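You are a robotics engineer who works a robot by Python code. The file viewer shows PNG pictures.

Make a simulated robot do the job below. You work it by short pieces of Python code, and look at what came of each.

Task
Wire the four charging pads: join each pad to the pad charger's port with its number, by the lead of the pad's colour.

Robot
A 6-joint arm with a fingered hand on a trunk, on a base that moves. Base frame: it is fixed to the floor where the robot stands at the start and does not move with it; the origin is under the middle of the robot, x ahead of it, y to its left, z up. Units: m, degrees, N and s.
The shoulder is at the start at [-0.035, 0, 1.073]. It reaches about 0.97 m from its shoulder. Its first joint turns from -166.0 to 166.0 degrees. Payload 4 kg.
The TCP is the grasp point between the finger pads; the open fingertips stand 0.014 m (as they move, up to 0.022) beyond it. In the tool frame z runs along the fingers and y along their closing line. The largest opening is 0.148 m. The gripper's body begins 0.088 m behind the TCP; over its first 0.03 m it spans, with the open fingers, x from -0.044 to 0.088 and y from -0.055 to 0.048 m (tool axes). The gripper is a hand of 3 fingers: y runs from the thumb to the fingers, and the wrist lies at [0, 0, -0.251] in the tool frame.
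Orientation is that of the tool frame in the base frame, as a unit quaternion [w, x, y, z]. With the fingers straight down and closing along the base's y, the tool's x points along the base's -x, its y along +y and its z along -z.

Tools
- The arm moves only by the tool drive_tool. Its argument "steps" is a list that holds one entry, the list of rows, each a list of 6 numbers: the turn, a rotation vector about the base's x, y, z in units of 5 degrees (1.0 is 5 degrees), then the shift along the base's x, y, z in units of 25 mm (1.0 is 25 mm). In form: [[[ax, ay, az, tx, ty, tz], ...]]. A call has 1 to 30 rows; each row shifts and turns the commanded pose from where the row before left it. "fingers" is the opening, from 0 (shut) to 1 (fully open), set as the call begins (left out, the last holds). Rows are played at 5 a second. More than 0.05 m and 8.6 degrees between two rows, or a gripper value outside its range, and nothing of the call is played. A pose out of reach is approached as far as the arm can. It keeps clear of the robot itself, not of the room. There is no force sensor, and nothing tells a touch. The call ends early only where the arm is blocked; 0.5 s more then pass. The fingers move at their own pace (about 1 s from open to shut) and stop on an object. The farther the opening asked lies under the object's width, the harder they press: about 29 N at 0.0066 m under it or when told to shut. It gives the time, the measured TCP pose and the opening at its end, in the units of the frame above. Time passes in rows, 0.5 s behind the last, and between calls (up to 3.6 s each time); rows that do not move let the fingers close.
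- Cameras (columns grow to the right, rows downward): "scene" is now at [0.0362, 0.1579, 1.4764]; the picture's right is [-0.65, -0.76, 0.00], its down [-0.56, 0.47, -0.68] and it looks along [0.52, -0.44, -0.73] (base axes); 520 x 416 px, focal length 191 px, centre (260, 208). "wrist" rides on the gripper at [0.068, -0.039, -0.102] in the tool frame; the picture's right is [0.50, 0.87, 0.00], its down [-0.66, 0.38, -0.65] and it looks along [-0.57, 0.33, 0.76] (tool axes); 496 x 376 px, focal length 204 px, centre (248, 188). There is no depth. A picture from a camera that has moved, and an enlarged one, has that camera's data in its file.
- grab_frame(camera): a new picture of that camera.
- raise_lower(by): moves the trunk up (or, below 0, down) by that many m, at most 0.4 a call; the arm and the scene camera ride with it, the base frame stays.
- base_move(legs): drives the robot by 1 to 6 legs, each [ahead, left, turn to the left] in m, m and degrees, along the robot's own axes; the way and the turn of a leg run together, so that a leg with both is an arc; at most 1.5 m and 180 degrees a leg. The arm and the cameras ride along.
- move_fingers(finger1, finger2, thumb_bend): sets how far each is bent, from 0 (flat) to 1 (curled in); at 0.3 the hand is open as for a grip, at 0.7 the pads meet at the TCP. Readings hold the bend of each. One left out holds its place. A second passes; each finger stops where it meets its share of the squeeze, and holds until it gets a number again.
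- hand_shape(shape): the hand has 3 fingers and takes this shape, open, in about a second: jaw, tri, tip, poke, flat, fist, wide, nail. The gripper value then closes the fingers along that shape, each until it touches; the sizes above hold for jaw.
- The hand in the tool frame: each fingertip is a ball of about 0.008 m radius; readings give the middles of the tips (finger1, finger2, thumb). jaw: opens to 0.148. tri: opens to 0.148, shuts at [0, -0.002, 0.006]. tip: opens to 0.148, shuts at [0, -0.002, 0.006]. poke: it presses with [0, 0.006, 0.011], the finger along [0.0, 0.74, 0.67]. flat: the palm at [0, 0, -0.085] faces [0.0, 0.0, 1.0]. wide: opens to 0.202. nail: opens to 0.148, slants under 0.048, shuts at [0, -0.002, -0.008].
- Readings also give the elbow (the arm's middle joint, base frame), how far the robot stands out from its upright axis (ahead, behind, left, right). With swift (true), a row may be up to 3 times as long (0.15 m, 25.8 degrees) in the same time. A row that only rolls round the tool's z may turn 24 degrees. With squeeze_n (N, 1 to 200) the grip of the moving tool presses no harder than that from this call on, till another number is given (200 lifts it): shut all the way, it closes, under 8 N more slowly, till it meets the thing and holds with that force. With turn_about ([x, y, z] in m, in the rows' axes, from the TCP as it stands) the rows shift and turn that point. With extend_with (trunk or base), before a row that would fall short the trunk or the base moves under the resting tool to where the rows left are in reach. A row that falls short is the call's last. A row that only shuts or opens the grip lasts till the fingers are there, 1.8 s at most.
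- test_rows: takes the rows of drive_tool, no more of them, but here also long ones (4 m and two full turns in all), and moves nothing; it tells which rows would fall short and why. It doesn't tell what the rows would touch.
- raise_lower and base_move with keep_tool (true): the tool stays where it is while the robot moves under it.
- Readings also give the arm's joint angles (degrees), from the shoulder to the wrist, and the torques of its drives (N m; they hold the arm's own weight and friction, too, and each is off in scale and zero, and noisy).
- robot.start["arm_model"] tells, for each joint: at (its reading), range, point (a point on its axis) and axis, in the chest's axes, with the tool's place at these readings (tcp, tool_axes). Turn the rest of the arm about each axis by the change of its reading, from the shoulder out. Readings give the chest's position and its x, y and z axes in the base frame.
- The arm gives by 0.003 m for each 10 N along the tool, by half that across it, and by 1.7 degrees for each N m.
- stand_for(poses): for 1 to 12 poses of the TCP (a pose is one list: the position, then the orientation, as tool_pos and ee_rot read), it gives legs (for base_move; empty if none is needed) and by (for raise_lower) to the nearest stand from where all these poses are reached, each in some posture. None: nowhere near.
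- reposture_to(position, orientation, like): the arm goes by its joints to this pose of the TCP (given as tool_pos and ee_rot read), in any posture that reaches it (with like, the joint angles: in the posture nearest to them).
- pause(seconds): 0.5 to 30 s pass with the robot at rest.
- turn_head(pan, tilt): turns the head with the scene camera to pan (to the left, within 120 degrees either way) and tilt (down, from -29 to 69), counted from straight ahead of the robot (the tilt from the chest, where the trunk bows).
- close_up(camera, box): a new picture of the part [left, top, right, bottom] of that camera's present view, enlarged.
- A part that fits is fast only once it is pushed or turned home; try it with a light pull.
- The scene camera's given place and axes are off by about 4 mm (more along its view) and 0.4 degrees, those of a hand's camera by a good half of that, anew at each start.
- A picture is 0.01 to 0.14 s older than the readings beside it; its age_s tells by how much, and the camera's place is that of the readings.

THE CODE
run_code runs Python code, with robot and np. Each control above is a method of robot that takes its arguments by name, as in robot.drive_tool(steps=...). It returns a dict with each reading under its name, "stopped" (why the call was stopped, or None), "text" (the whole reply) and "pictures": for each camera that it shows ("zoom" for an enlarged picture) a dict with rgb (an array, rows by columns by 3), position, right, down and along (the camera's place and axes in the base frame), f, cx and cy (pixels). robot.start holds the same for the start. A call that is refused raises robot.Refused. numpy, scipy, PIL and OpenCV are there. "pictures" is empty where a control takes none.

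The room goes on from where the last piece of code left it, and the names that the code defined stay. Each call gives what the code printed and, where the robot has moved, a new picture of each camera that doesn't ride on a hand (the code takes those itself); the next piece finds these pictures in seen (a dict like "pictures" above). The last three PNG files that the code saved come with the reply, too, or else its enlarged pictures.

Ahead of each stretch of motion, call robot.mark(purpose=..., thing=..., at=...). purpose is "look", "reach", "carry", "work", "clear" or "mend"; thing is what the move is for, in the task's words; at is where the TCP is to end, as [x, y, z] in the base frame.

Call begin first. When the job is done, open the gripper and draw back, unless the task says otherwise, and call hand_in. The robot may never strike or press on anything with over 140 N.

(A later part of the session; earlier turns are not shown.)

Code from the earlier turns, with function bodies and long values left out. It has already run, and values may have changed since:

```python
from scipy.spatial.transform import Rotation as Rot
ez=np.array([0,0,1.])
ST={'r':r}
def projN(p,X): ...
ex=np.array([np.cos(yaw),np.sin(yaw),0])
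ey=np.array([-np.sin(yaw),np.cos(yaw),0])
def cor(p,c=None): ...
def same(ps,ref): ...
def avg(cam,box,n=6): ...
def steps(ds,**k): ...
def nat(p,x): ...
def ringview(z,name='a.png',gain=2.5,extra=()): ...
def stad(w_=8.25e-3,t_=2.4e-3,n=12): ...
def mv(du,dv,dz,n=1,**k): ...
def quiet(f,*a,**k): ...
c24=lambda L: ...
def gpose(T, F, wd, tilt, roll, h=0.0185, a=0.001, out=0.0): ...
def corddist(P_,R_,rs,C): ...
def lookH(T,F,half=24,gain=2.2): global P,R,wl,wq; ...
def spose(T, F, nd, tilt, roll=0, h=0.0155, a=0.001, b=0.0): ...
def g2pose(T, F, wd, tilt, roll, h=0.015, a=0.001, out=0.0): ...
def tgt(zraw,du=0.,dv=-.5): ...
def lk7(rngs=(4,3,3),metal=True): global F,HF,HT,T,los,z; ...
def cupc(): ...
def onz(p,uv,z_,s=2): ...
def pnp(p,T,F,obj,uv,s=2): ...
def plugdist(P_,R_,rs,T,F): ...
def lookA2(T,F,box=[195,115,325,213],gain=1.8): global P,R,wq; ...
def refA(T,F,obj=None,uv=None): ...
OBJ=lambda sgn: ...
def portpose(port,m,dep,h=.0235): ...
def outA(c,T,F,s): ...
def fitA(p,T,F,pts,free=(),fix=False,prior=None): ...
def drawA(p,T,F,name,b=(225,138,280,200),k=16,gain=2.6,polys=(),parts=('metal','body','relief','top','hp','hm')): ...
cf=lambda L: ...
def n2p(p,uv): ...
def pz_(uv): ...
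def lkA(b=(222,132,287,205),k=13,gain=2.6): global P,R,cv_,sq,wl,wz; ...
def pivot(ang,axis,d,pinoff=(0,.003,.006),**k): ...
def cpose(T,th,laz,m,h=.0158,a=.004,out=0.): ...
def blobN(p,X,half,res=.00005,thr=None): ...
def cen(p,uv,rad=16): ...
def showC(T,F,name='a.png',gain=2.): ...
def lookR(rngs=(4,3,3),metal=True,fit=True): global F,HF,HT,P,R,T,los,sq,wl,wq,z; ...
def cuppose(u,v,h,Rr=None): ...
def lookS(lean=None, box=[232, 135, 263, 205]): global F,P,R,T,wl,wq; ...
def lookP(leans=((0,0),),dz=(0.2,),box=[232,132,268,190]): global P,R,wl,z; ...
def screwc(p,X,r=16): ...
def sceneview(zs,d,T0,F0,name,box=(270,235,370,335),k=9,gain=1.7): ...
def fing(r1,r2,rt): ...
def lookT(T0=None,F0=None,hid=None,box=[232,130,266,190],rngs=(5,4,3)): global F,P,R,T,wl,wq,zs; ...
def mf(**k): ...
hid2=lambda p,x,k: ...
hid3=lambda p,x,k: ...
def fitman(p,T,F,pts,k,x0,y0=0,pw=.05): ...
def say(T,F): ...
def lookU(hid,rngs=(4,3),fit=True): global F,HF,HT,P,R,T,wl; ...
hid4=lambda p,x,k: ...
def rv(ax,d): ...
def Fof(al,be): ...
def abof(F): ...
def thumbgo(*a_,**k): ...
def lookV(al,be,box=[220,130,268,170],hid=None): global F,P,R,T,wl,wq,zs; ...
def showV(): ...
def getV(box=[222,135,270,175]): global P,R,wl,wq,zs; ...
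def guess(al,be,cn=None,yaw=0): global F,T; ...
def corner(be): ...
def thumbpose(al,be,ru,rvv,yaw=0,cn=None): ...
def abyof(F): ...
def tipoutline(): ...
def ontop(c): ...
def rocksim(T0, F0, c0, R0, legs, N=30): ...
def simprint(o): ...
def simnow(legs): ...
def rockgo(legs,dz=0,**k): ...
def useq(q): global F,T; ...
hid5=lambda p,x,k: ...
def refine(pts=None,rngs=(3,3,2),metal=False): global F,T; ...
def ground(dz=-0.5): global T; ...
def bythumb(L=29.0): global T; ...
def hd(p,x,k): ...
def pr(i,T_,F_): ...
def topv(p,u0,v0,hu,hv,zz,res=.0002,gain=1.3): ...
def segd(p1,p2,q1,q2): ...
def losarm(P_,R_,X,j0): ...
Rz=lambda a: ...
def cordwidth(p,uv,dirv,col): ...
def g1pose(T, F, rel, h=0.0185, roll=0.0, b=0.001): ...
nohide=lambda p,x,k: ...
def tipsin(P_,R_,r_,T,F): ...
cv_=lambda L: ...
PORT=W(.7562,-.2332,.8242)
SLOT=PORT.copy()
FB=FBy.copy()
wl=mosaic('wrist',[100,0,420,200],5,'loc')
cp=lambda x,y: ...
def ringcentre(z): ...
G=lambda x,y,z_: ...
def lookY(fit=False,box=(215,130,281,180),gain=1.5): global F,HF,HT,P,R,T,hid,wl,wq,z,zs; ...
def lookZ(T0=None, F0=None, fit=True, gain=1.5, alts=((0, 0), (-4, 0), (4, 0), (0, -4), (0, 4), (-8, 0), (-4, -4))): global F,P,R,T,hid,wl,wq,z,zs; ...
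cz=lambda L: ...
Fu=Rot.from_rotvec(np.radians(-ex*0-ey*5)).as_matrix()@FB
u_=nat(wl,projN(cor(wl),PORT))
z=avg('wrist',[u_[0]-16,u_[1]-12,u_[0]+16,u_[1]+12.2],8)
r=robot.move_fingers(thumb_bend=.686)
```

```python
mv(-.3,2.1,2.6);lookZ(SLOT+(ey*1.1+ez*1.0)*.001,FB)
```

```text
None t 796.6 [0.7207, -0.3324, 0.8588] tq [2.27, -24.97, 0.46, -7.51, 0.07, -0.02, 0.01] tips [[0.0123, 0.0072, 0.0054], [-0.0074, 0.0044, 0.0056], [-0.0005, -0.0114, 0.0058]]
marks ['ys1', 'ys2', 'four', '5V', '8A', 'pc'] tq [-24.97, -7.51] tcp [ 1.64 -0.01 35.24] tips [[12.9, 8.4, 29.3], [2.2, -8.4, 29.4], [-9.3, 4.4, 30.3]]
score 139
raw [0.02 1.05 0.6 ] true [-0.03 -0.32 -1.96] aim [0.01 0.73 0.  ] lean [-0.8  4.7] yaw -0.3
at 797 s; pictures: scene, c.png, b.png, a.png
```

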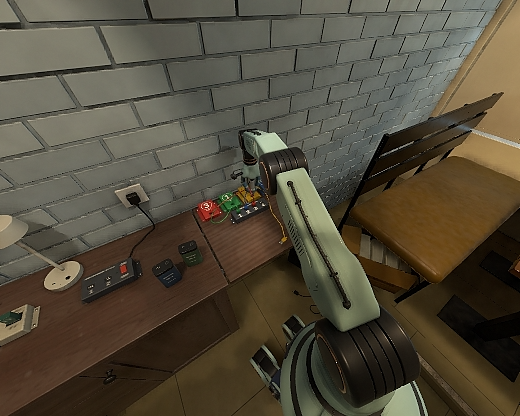

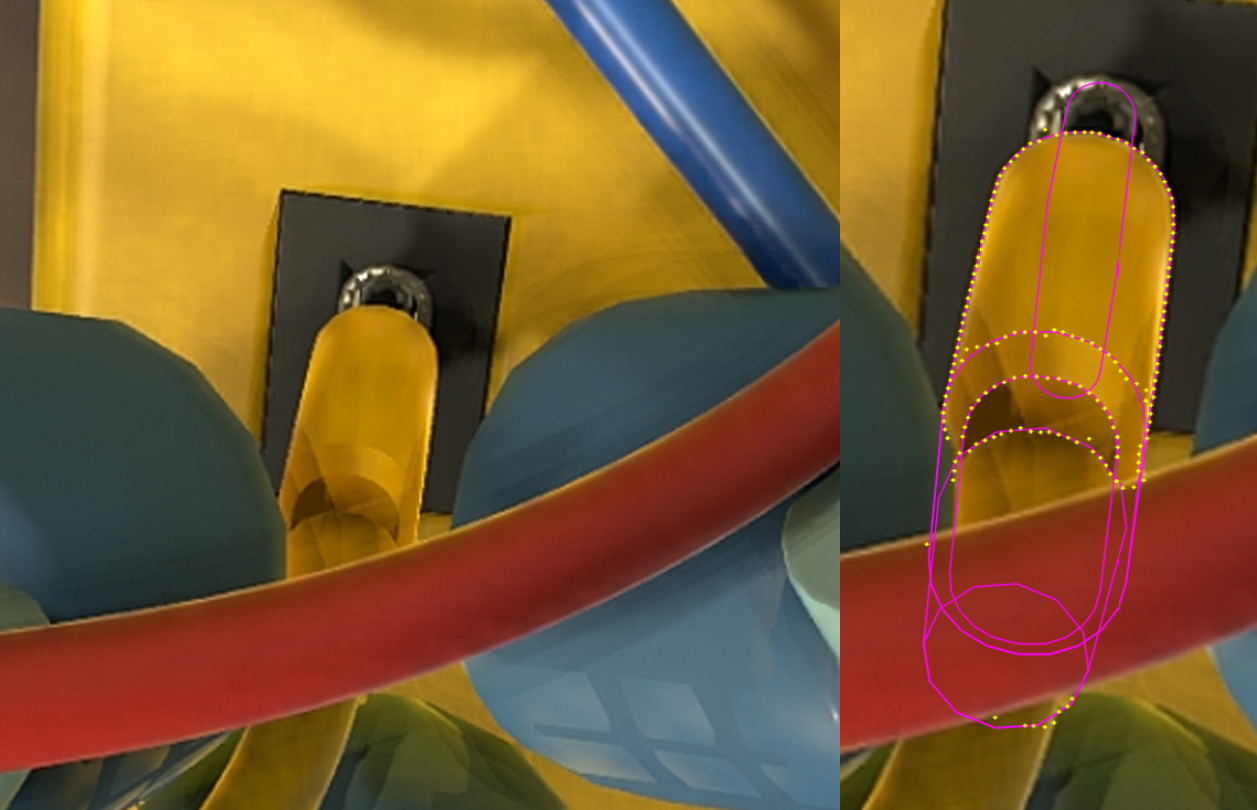

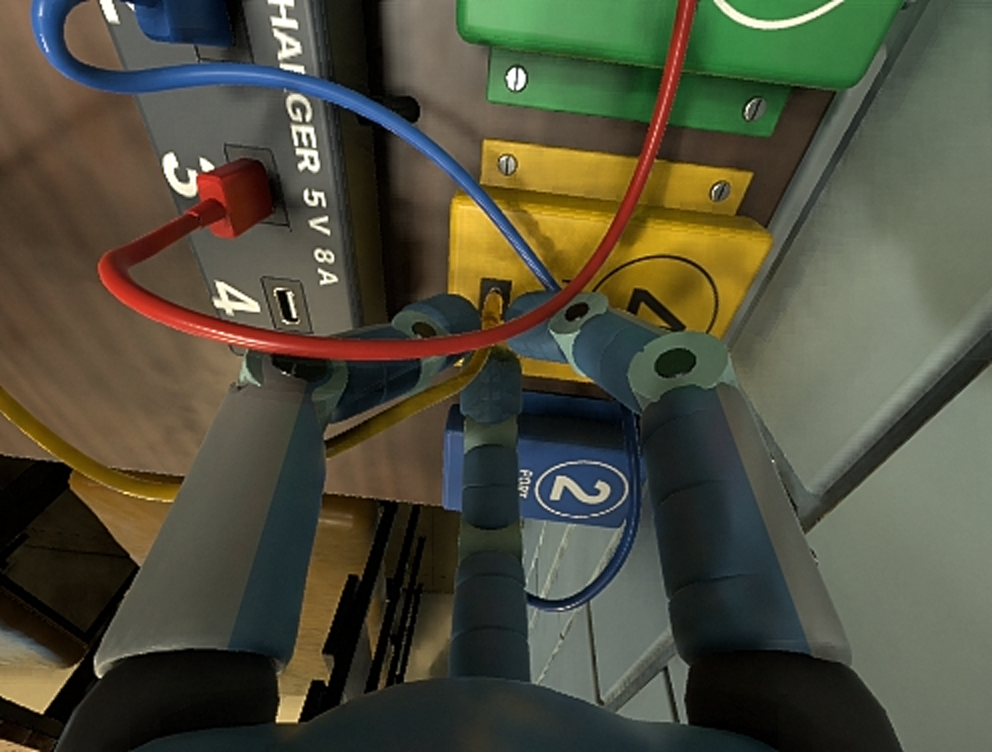

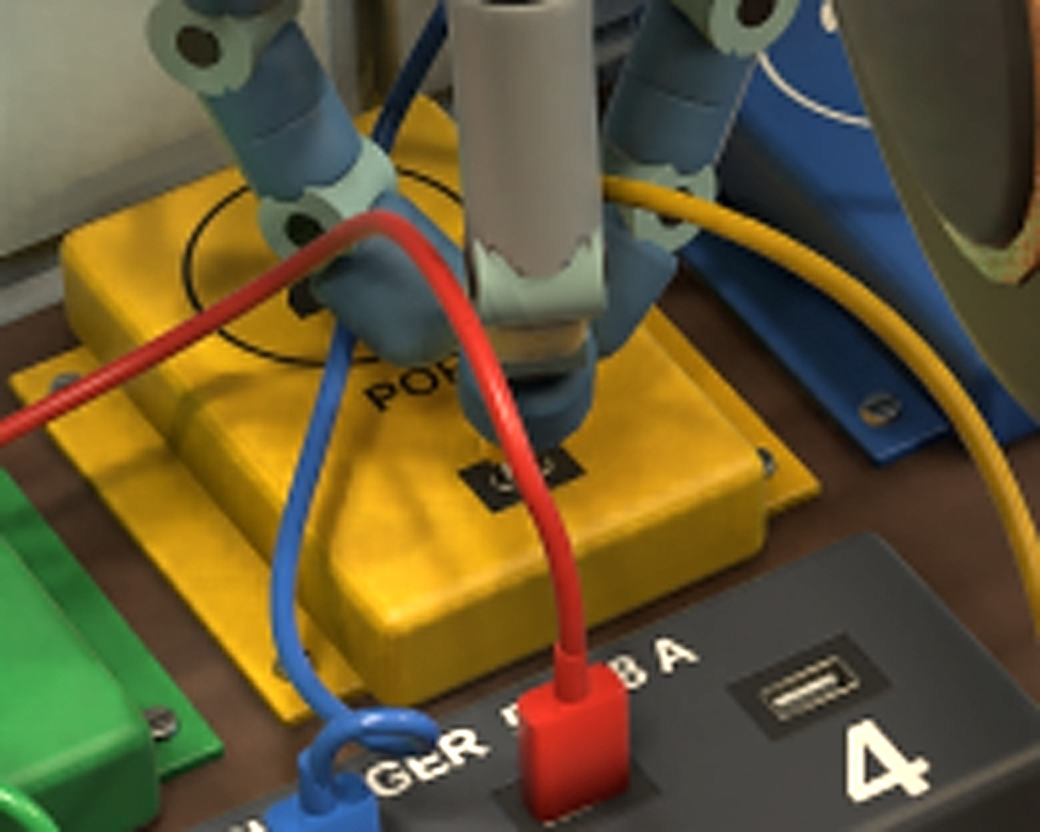

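```python
steps([(-ex*.6-ey*.8-ez*1.2)*.001,(-ex*.5-ey*.6-ez*1.3)*.001,np.zeros(3)],fingers=0,squeeze_n=14);lookZ()
```

```text
None t 797.6 [0.7206, -0.3341, 0.8595] tq [2.81, -22.31, -0.07, -6.35, -0.23, -0.08, -0.02] tips [[0.0092, 0.0044, 0.0071], [-0.0045, 0.0027, 0.0061], [-0.0002, -0.0076, 0.0075]]
marks ['ys1', 'ys2', 'four', '5V', '8A', 'pc'] tq [-22.31, -6.35] tcp [ 0.83 -1.45 35.38] tips [[8.1, 5.3, 27.9], [1.0, -6.5, 29.1], [-6.7, 1.7, 28.5]]
score 67
raw [-0.19  0.52 -0.8 ] true [-0.21 -0.82 -3.37] aim [-0.18  0.94  0.  ] lean [0.3 3.7] yaw -4.4
at 798 s; pictures: scene, c.png, b.png, a.png
```

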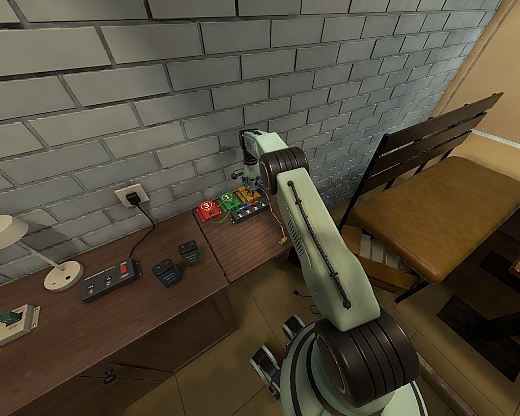

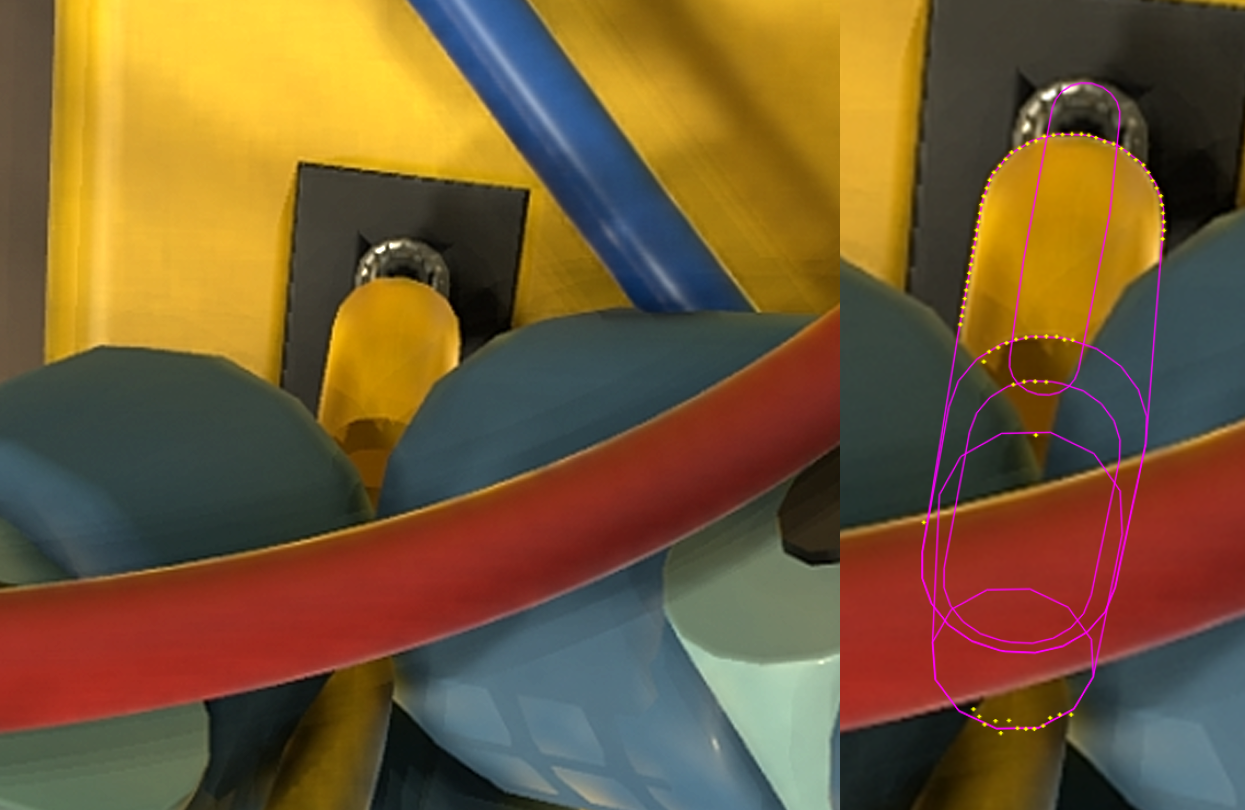

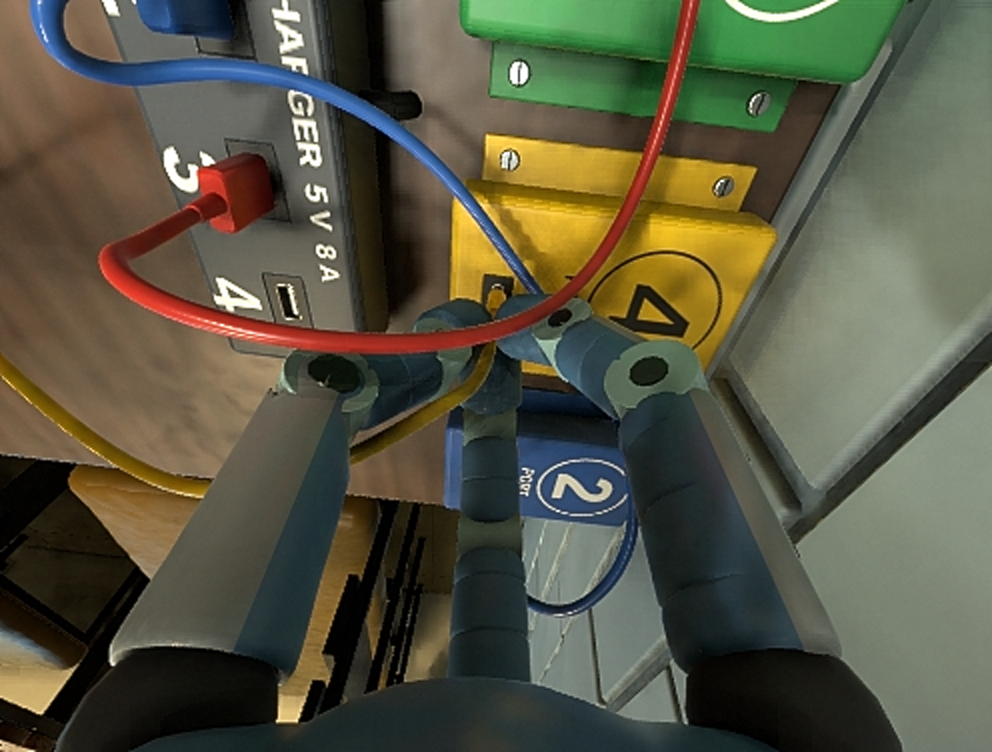

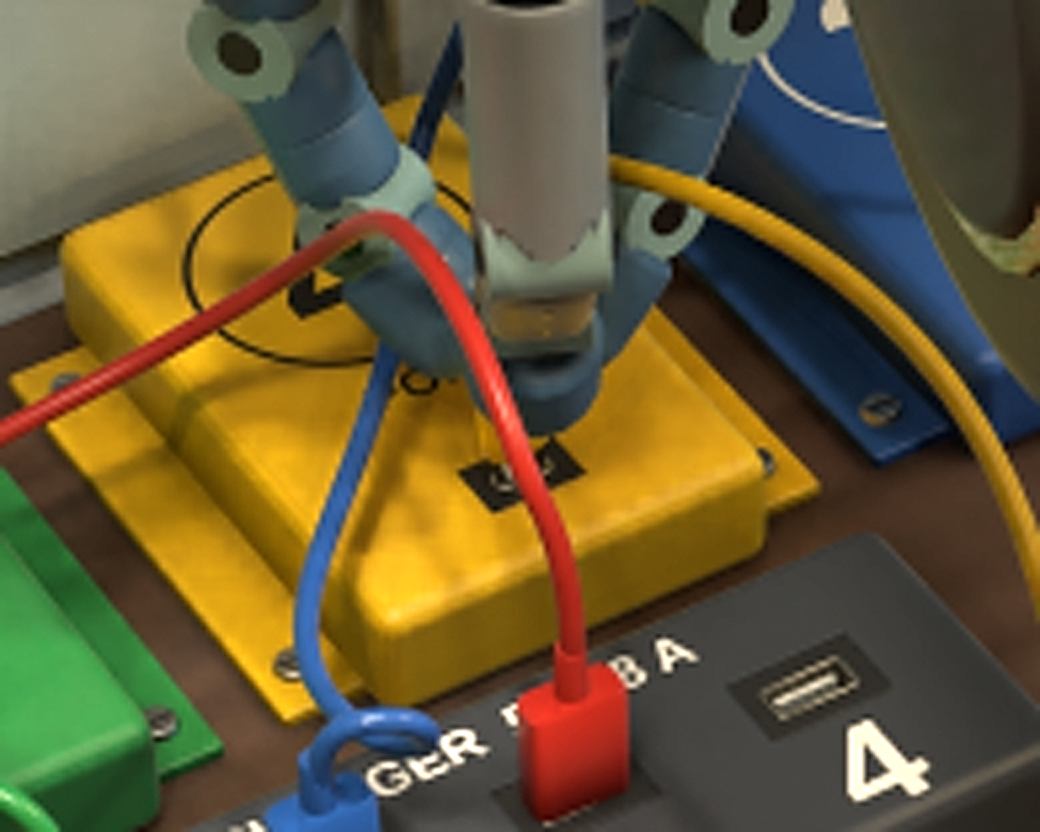

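```python
mv(0,-.7,-3.0,n=2);lookZ(SLOT+(ey*1.1-ez*1.0)*.001,Rot.from_rotvec(-ex*np.radians(2)).as_matrix()@FB)
```

```text
None t 798.4 [0.7204, -0.3347, 0.8568] tq [2.67, -19.57, 0.31, -4.99, -0.11, -0.09, -0.01] tips [[0.0092, 0.0044, 0.0071], [-0.0045, 0.002, 0.0065], [-0.0002, -0.0076, 0.0075]]
marks ['ys1', 'ys2', 'four', '5V', '8A', 'pc'] tq [-19.57, -4.99] tcp [ 1.37 -2.49 34.41] tips [[8.7, 4.3, 27.0], [0.9, -7.2, 27.8], [-6.1, 0.7, 27.5]]
score 74
raw [-0.18  0.54 -1.37] true [-0.22 -0.79 -3.95] aim [-0.16  1.25  0.  ] lean [0.9 2.6] yaw -3.1
at 798 s; pictures: scene, c.png, b.png, a.png
```

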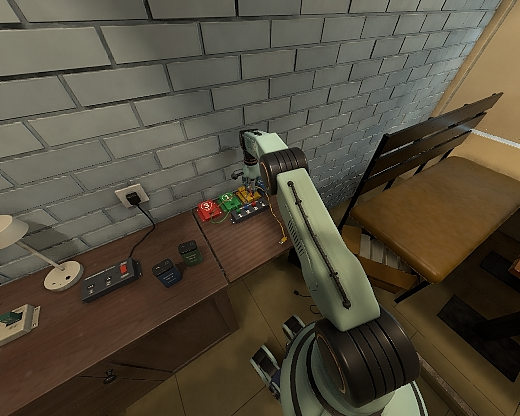

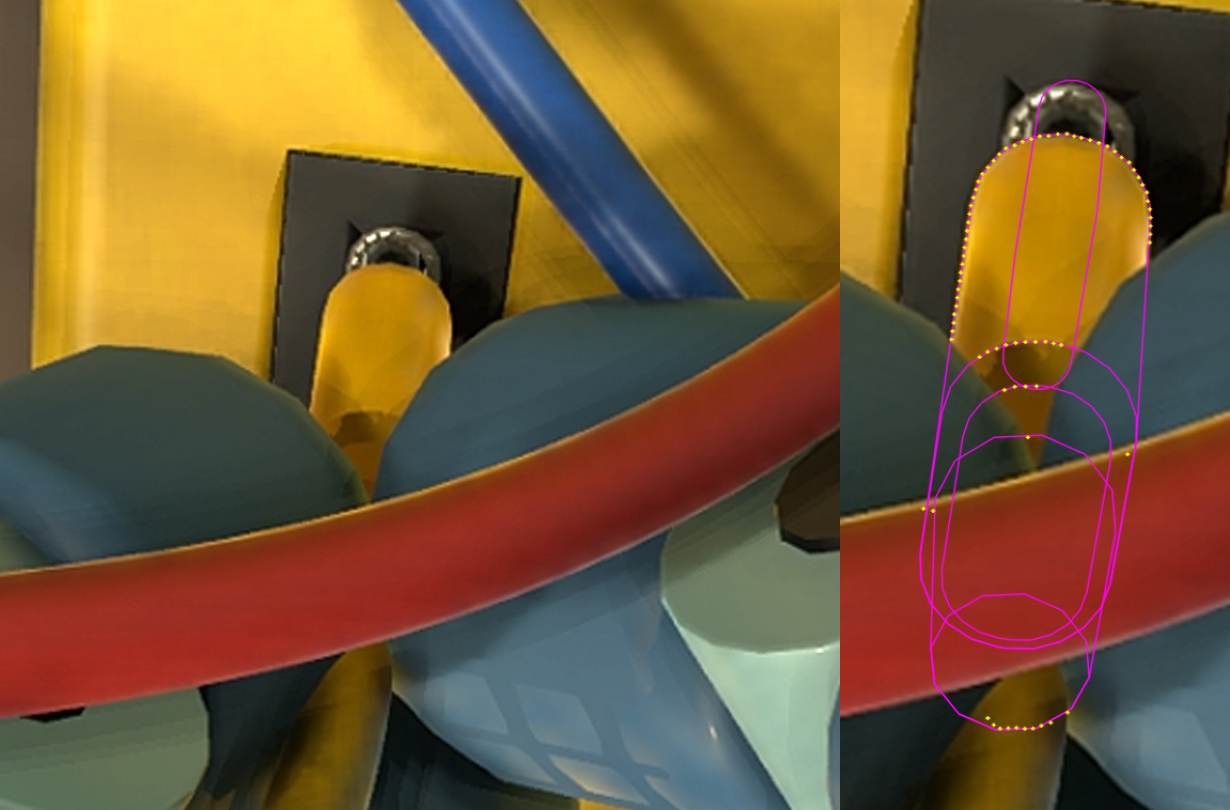

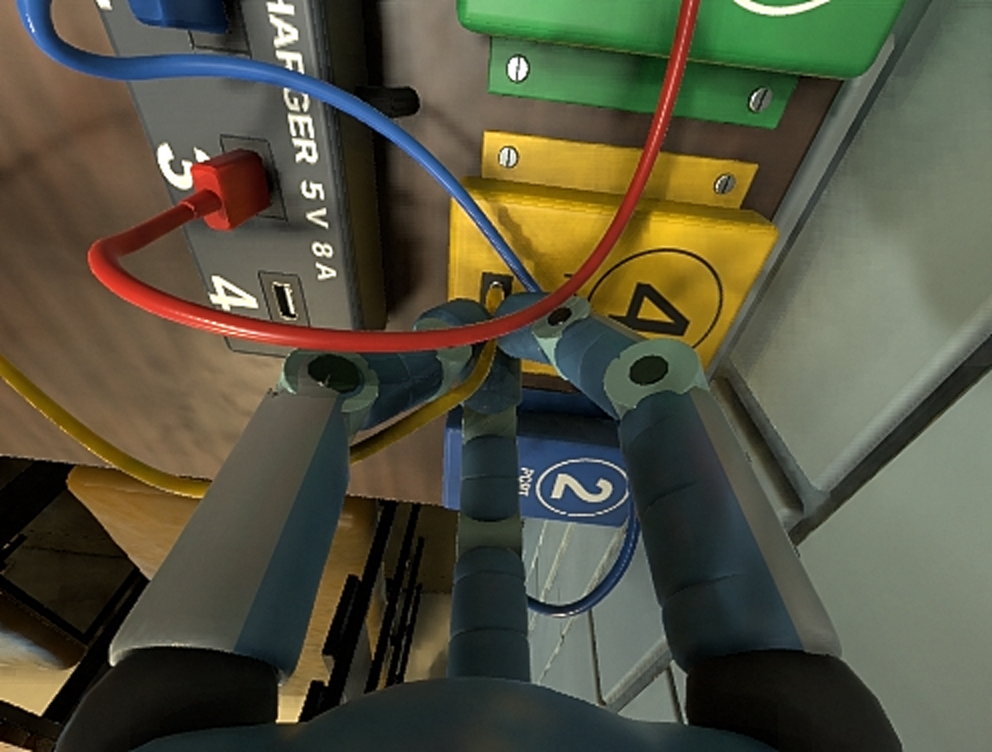

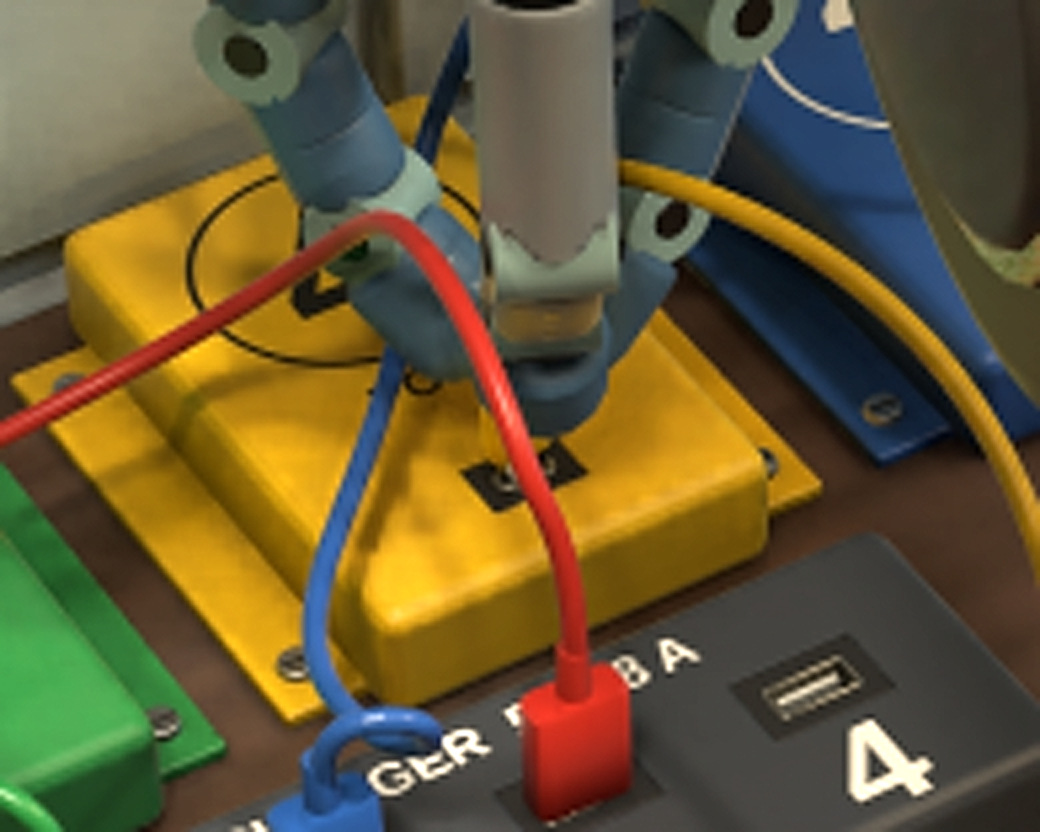

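```python
mv(-.9,.2,-5.0,n=3);lookZ(SLOT+(ey*1.0-ez*3.0)*.001,Rot.from_rotvec(-ex*np.radians(1)).as_matrix()@FB,fit=False)
```

```text
None t 799.5 [0.7204, -0.3357, 0.854] tq [2.07, -15.83, 0.12, -3.26, -0.09, -0.27, 0.0] tips [[0.0092, 0.0044, 0.0071], [-0.0033, 0.0024, 0.0064], [-0.0002, -0.0076, 0.0075]]
marks ['ys1', 'ys2', 'four', '5V', '8A', 'pc'] tq [-15.83, -3.26] tcp [ 0.92 -2.84 31.58] tips [[8.2, 3.9, 24.2], [1.3, -6.6, 25.0], [-6.6, 0.3, 24.7]]
raw [ 0.  1. -3.] true [-0.03 -0.32 -5.58] aim [0.03 2.54 0.  ] lean [0. 1.] yaw 0.0
at 799 s; pictures: scene, c.png, b.png, a.png
```

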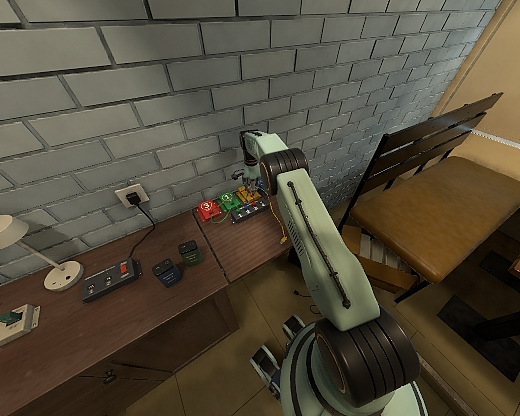

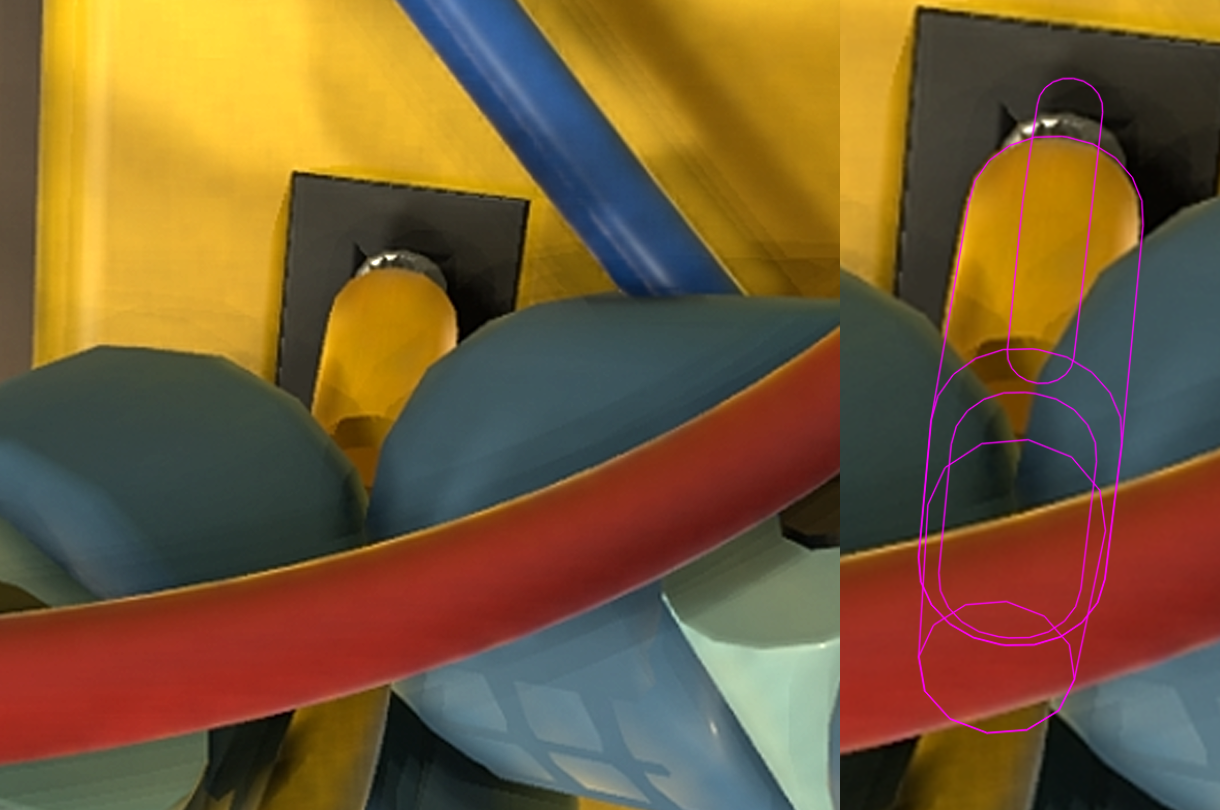

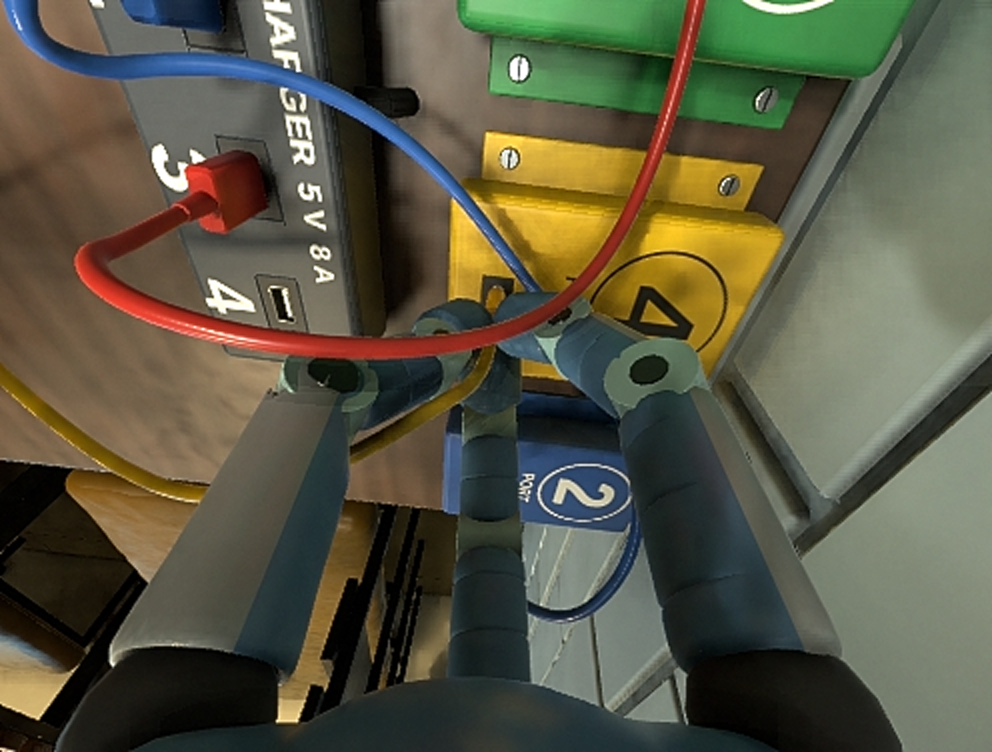

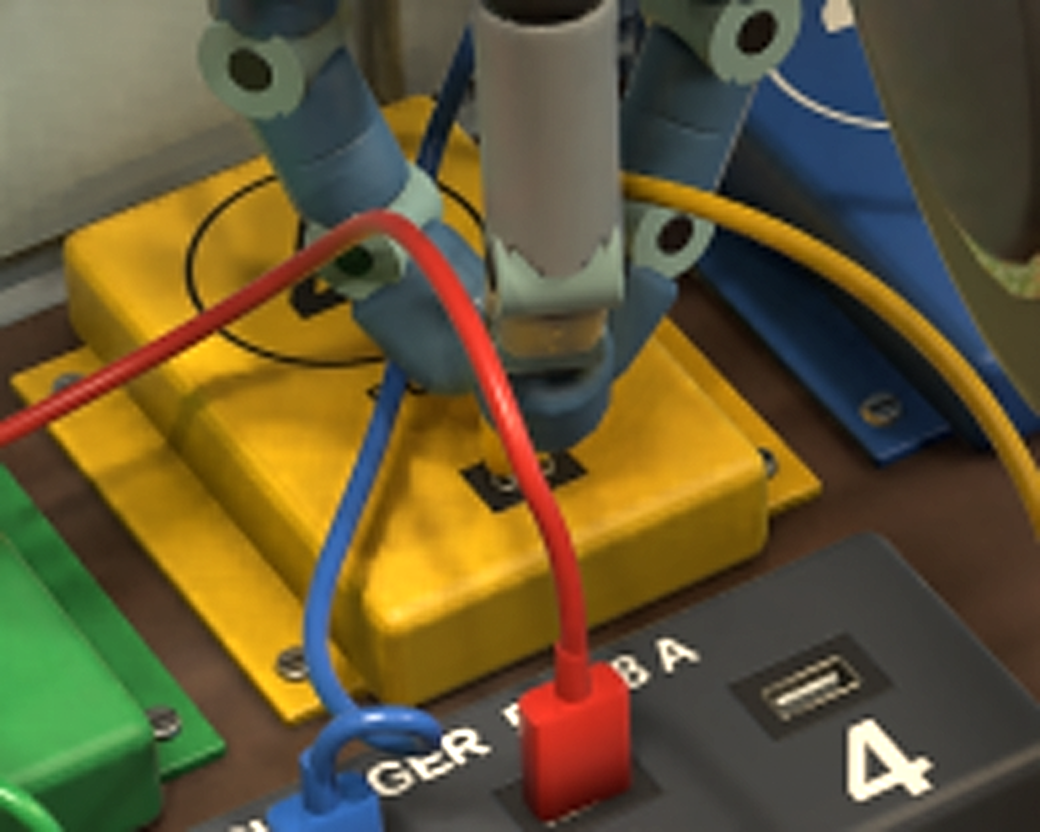

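```python
mv(0,.2,-4.5,n=3);lookZ(SLOT+(ey*1.2-ez*5.3)*.001,FB,fit=False)
```

```text
None t 800.2 [0.7193, -0.3357, 0.8512] tq [1.15, -15.42, 0.34, -2.38, 0.29, -0.1, -0.07] tips [[0.0092, 0.0044, 0.0071], [-0.0033, 0.0024, 0.0064], [-0.0002, -0.0076, 0.0075]]
marks ['ys1', 'ys2', 'four', '5V', '8A'] tq [-15.42, -2.38] tcp [ 0.26 -3.02 28.22] tips [[7.6, 3.8, 20.8], [0.6, -6.8, 21.7], [-7.2, 0.2, 21.3]]
raw [-0.   1.2 -5.3] true [-0.01 -0.13 -7.88] aim [0.03 3.92 0.  ] lean [-0. -0.] yaw 0.0
at 800 s; pictures: scene, c.png, b.png, a.png
```

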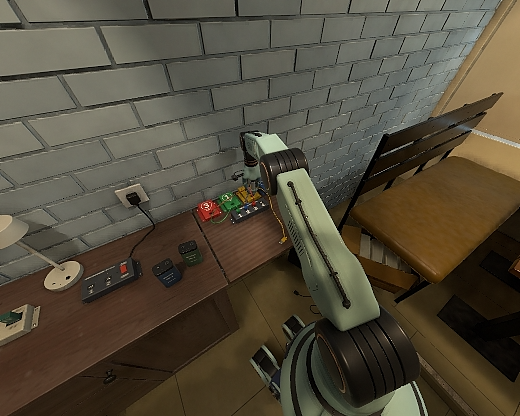

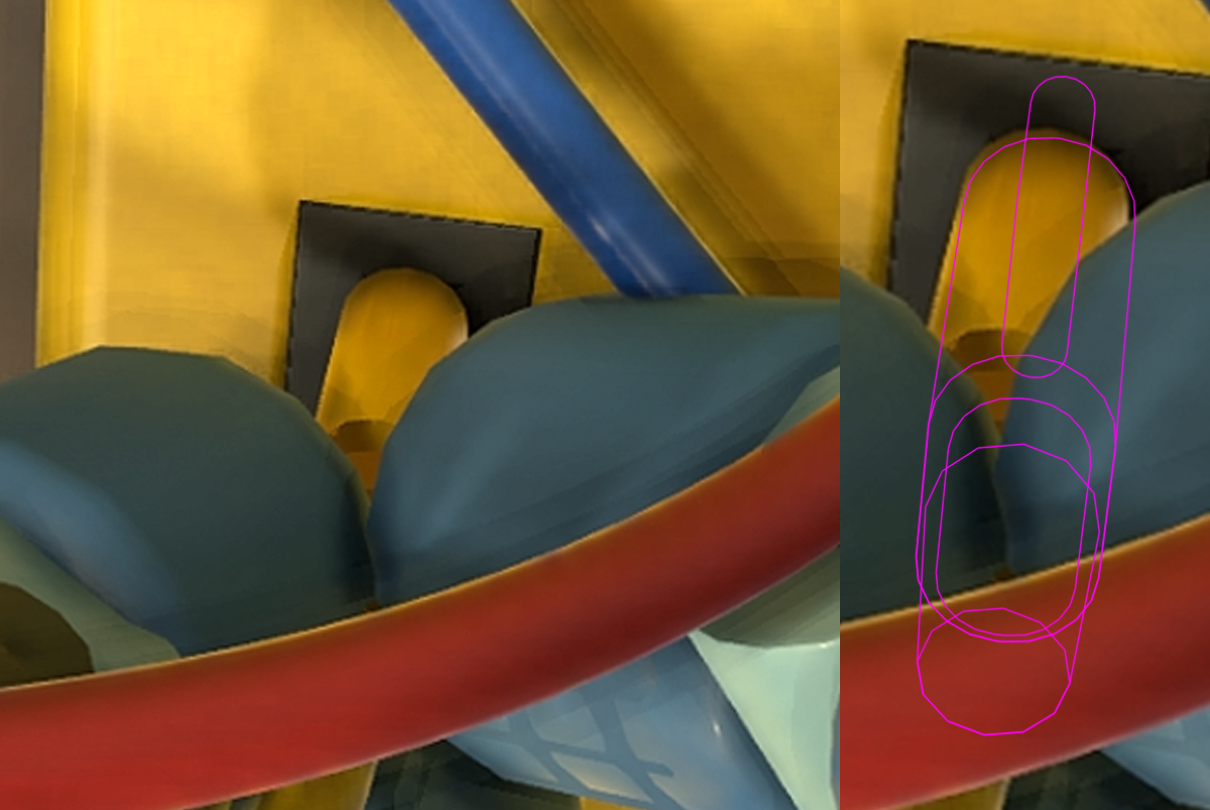

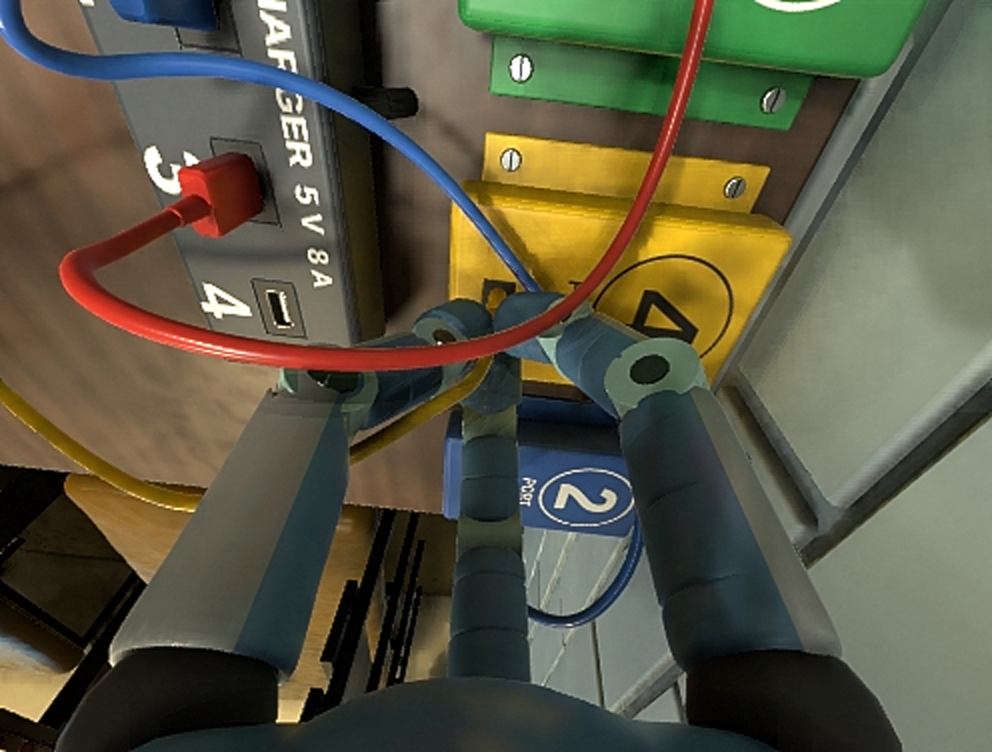

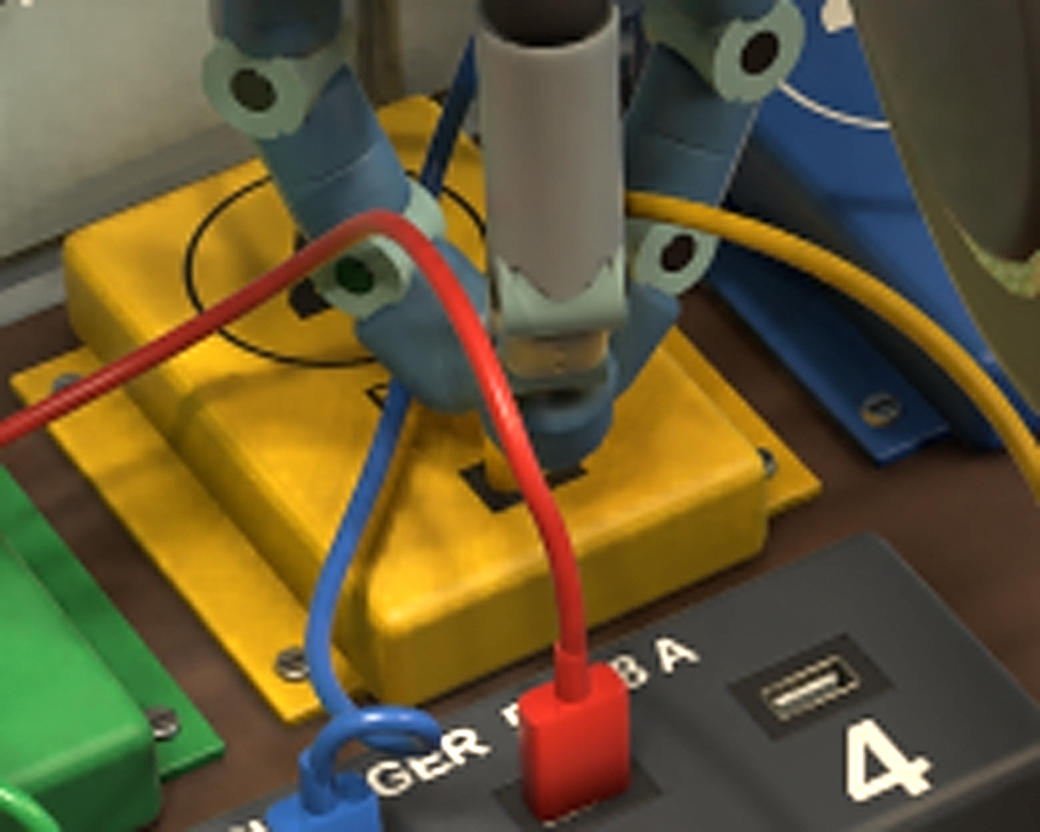

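```python
mv(.4,-.6,-3.0,n=2);lookZ(SLOT+(ey*1.2-ez*5.3)*.001,Rot.from_rotvec(np.radians(-ex*2.5-ey*1.5)).as_matrix()@FB,fit=True,alts=((0,0),))
```

```text
None t 800.9 [0.719, -0.3364, 0.8507] tq [1.12, -13.1, 0.09, -2.05, 0.3, -0.29, -0.04] tips [[0.0092, 0.0044, 0.0071], [-0.0033, 0.0024, 0.0064], [0.0002, -0.0075, 0.007]]
marks ['ys1', 'ys2', 'four', '5V', '8A'] tq [-13.1, -2.05] tcp [ 0.54 -3.94 27.41] tips [[7.9, 2.8, 20.0], [0.9, -7.7, 20.9], [-6.7, -0.5, 21.0]]
score 62
raw [-0.35 -0.04 -6.28] true [-0.37 -1.37 -8.86] aim [-0.28  3.2   0.  ] lean [-0.5  5.7] yaw -6.0
at 801 s; pictures: scene, c.png, b.png, a.png
```

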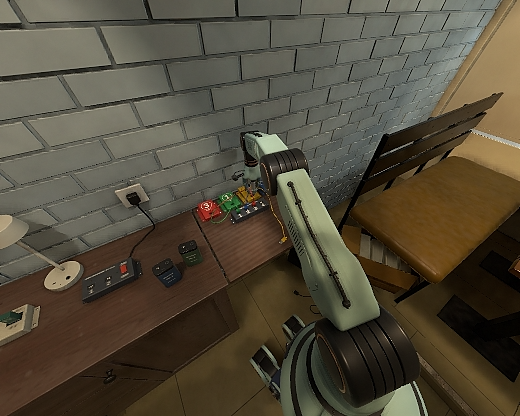

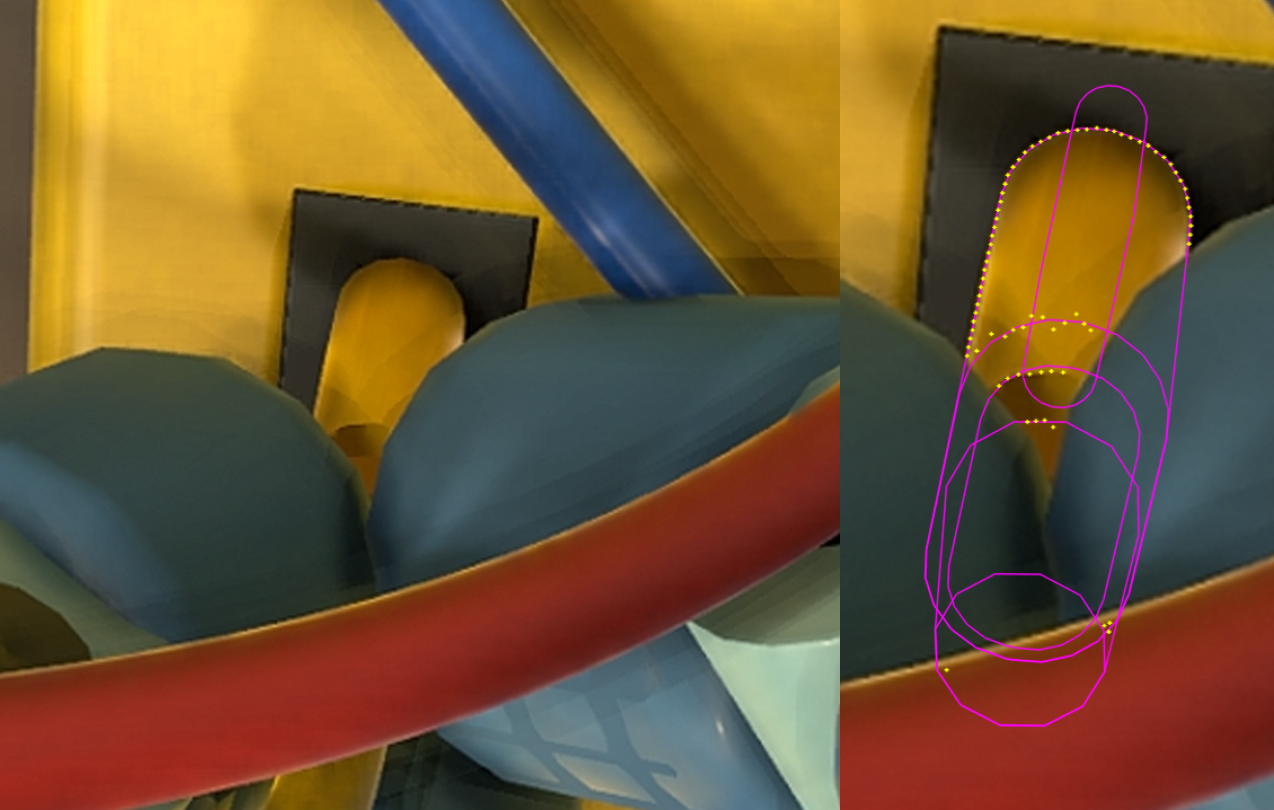

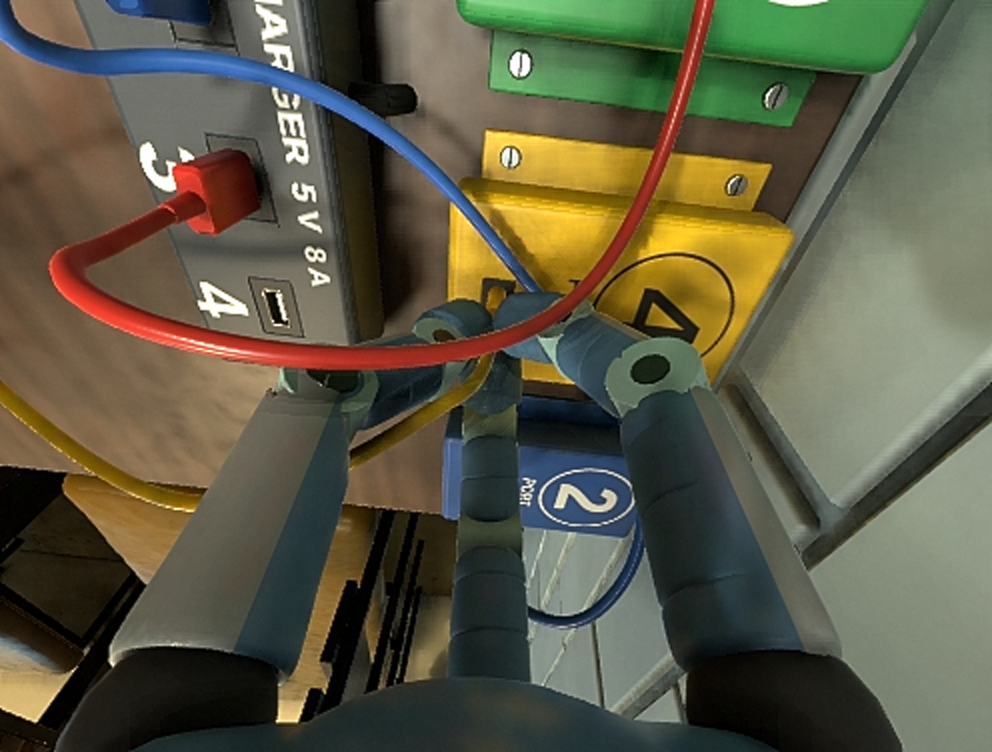

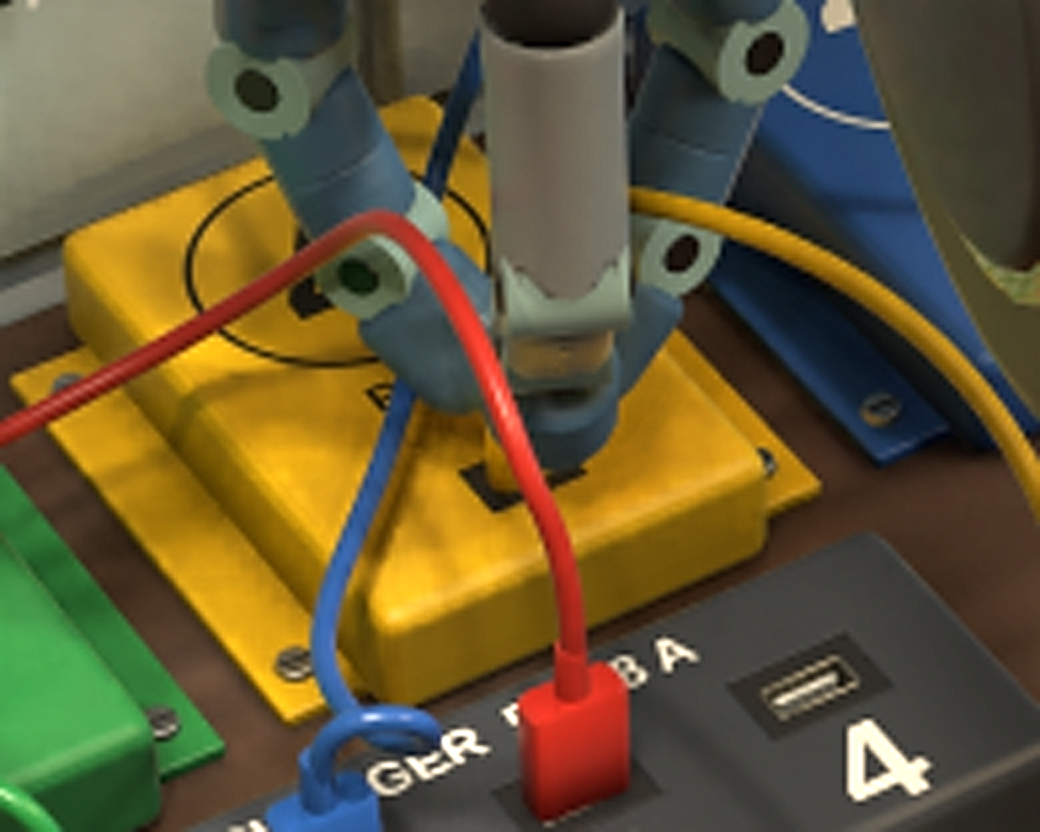

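```python
mv(0,.5,11.5,n=4);lookZ(SLOT+(ey*1.2-ez*5.3)*.001,FB,fit=False)
u_=nat(wl,projN(cor(wl),PORT));z=avg('wrist',[u_[0]-16,u_[1]-12,u_[0]+16,u_[1]+12.2],8);same([z],wl)
ringview(z,'b.png',extra=[([SLOT+FB@x for x in stad(10.9e-3,6.05e-3)],(0,255,255))],gain=2.)
```

```text
None t 802.0 [0.7194, -0.3353, 0.8535] tq [1.76, -24.65, 0.39, -7.17, 0.13, 0.37, -0.05] tips [[0.0092, 0.0044, 0.0071], [-0.0034, 0.0028, 0.0073], [-0.0005, -0.0074, 0.0083]]
marks ['ys1', 'ys2', 'four', '5V', '8A'] tq [-24.65, -7.17] tcp [-0.21 -2.98 29.44] tips [[7.1, 3.8, 22.0], [0.4, -7.0, 21.9], [-7.7, -0.1, 21.8]]
raw [-0.   1.2 -5.3] true [-0.01 -0.11 -7.89] aim [0.03 3.89 0.  ] lean [-0. -0.] yaw 0.0
at 802 s; pictures: scene, c.png, a.png, b.png
```

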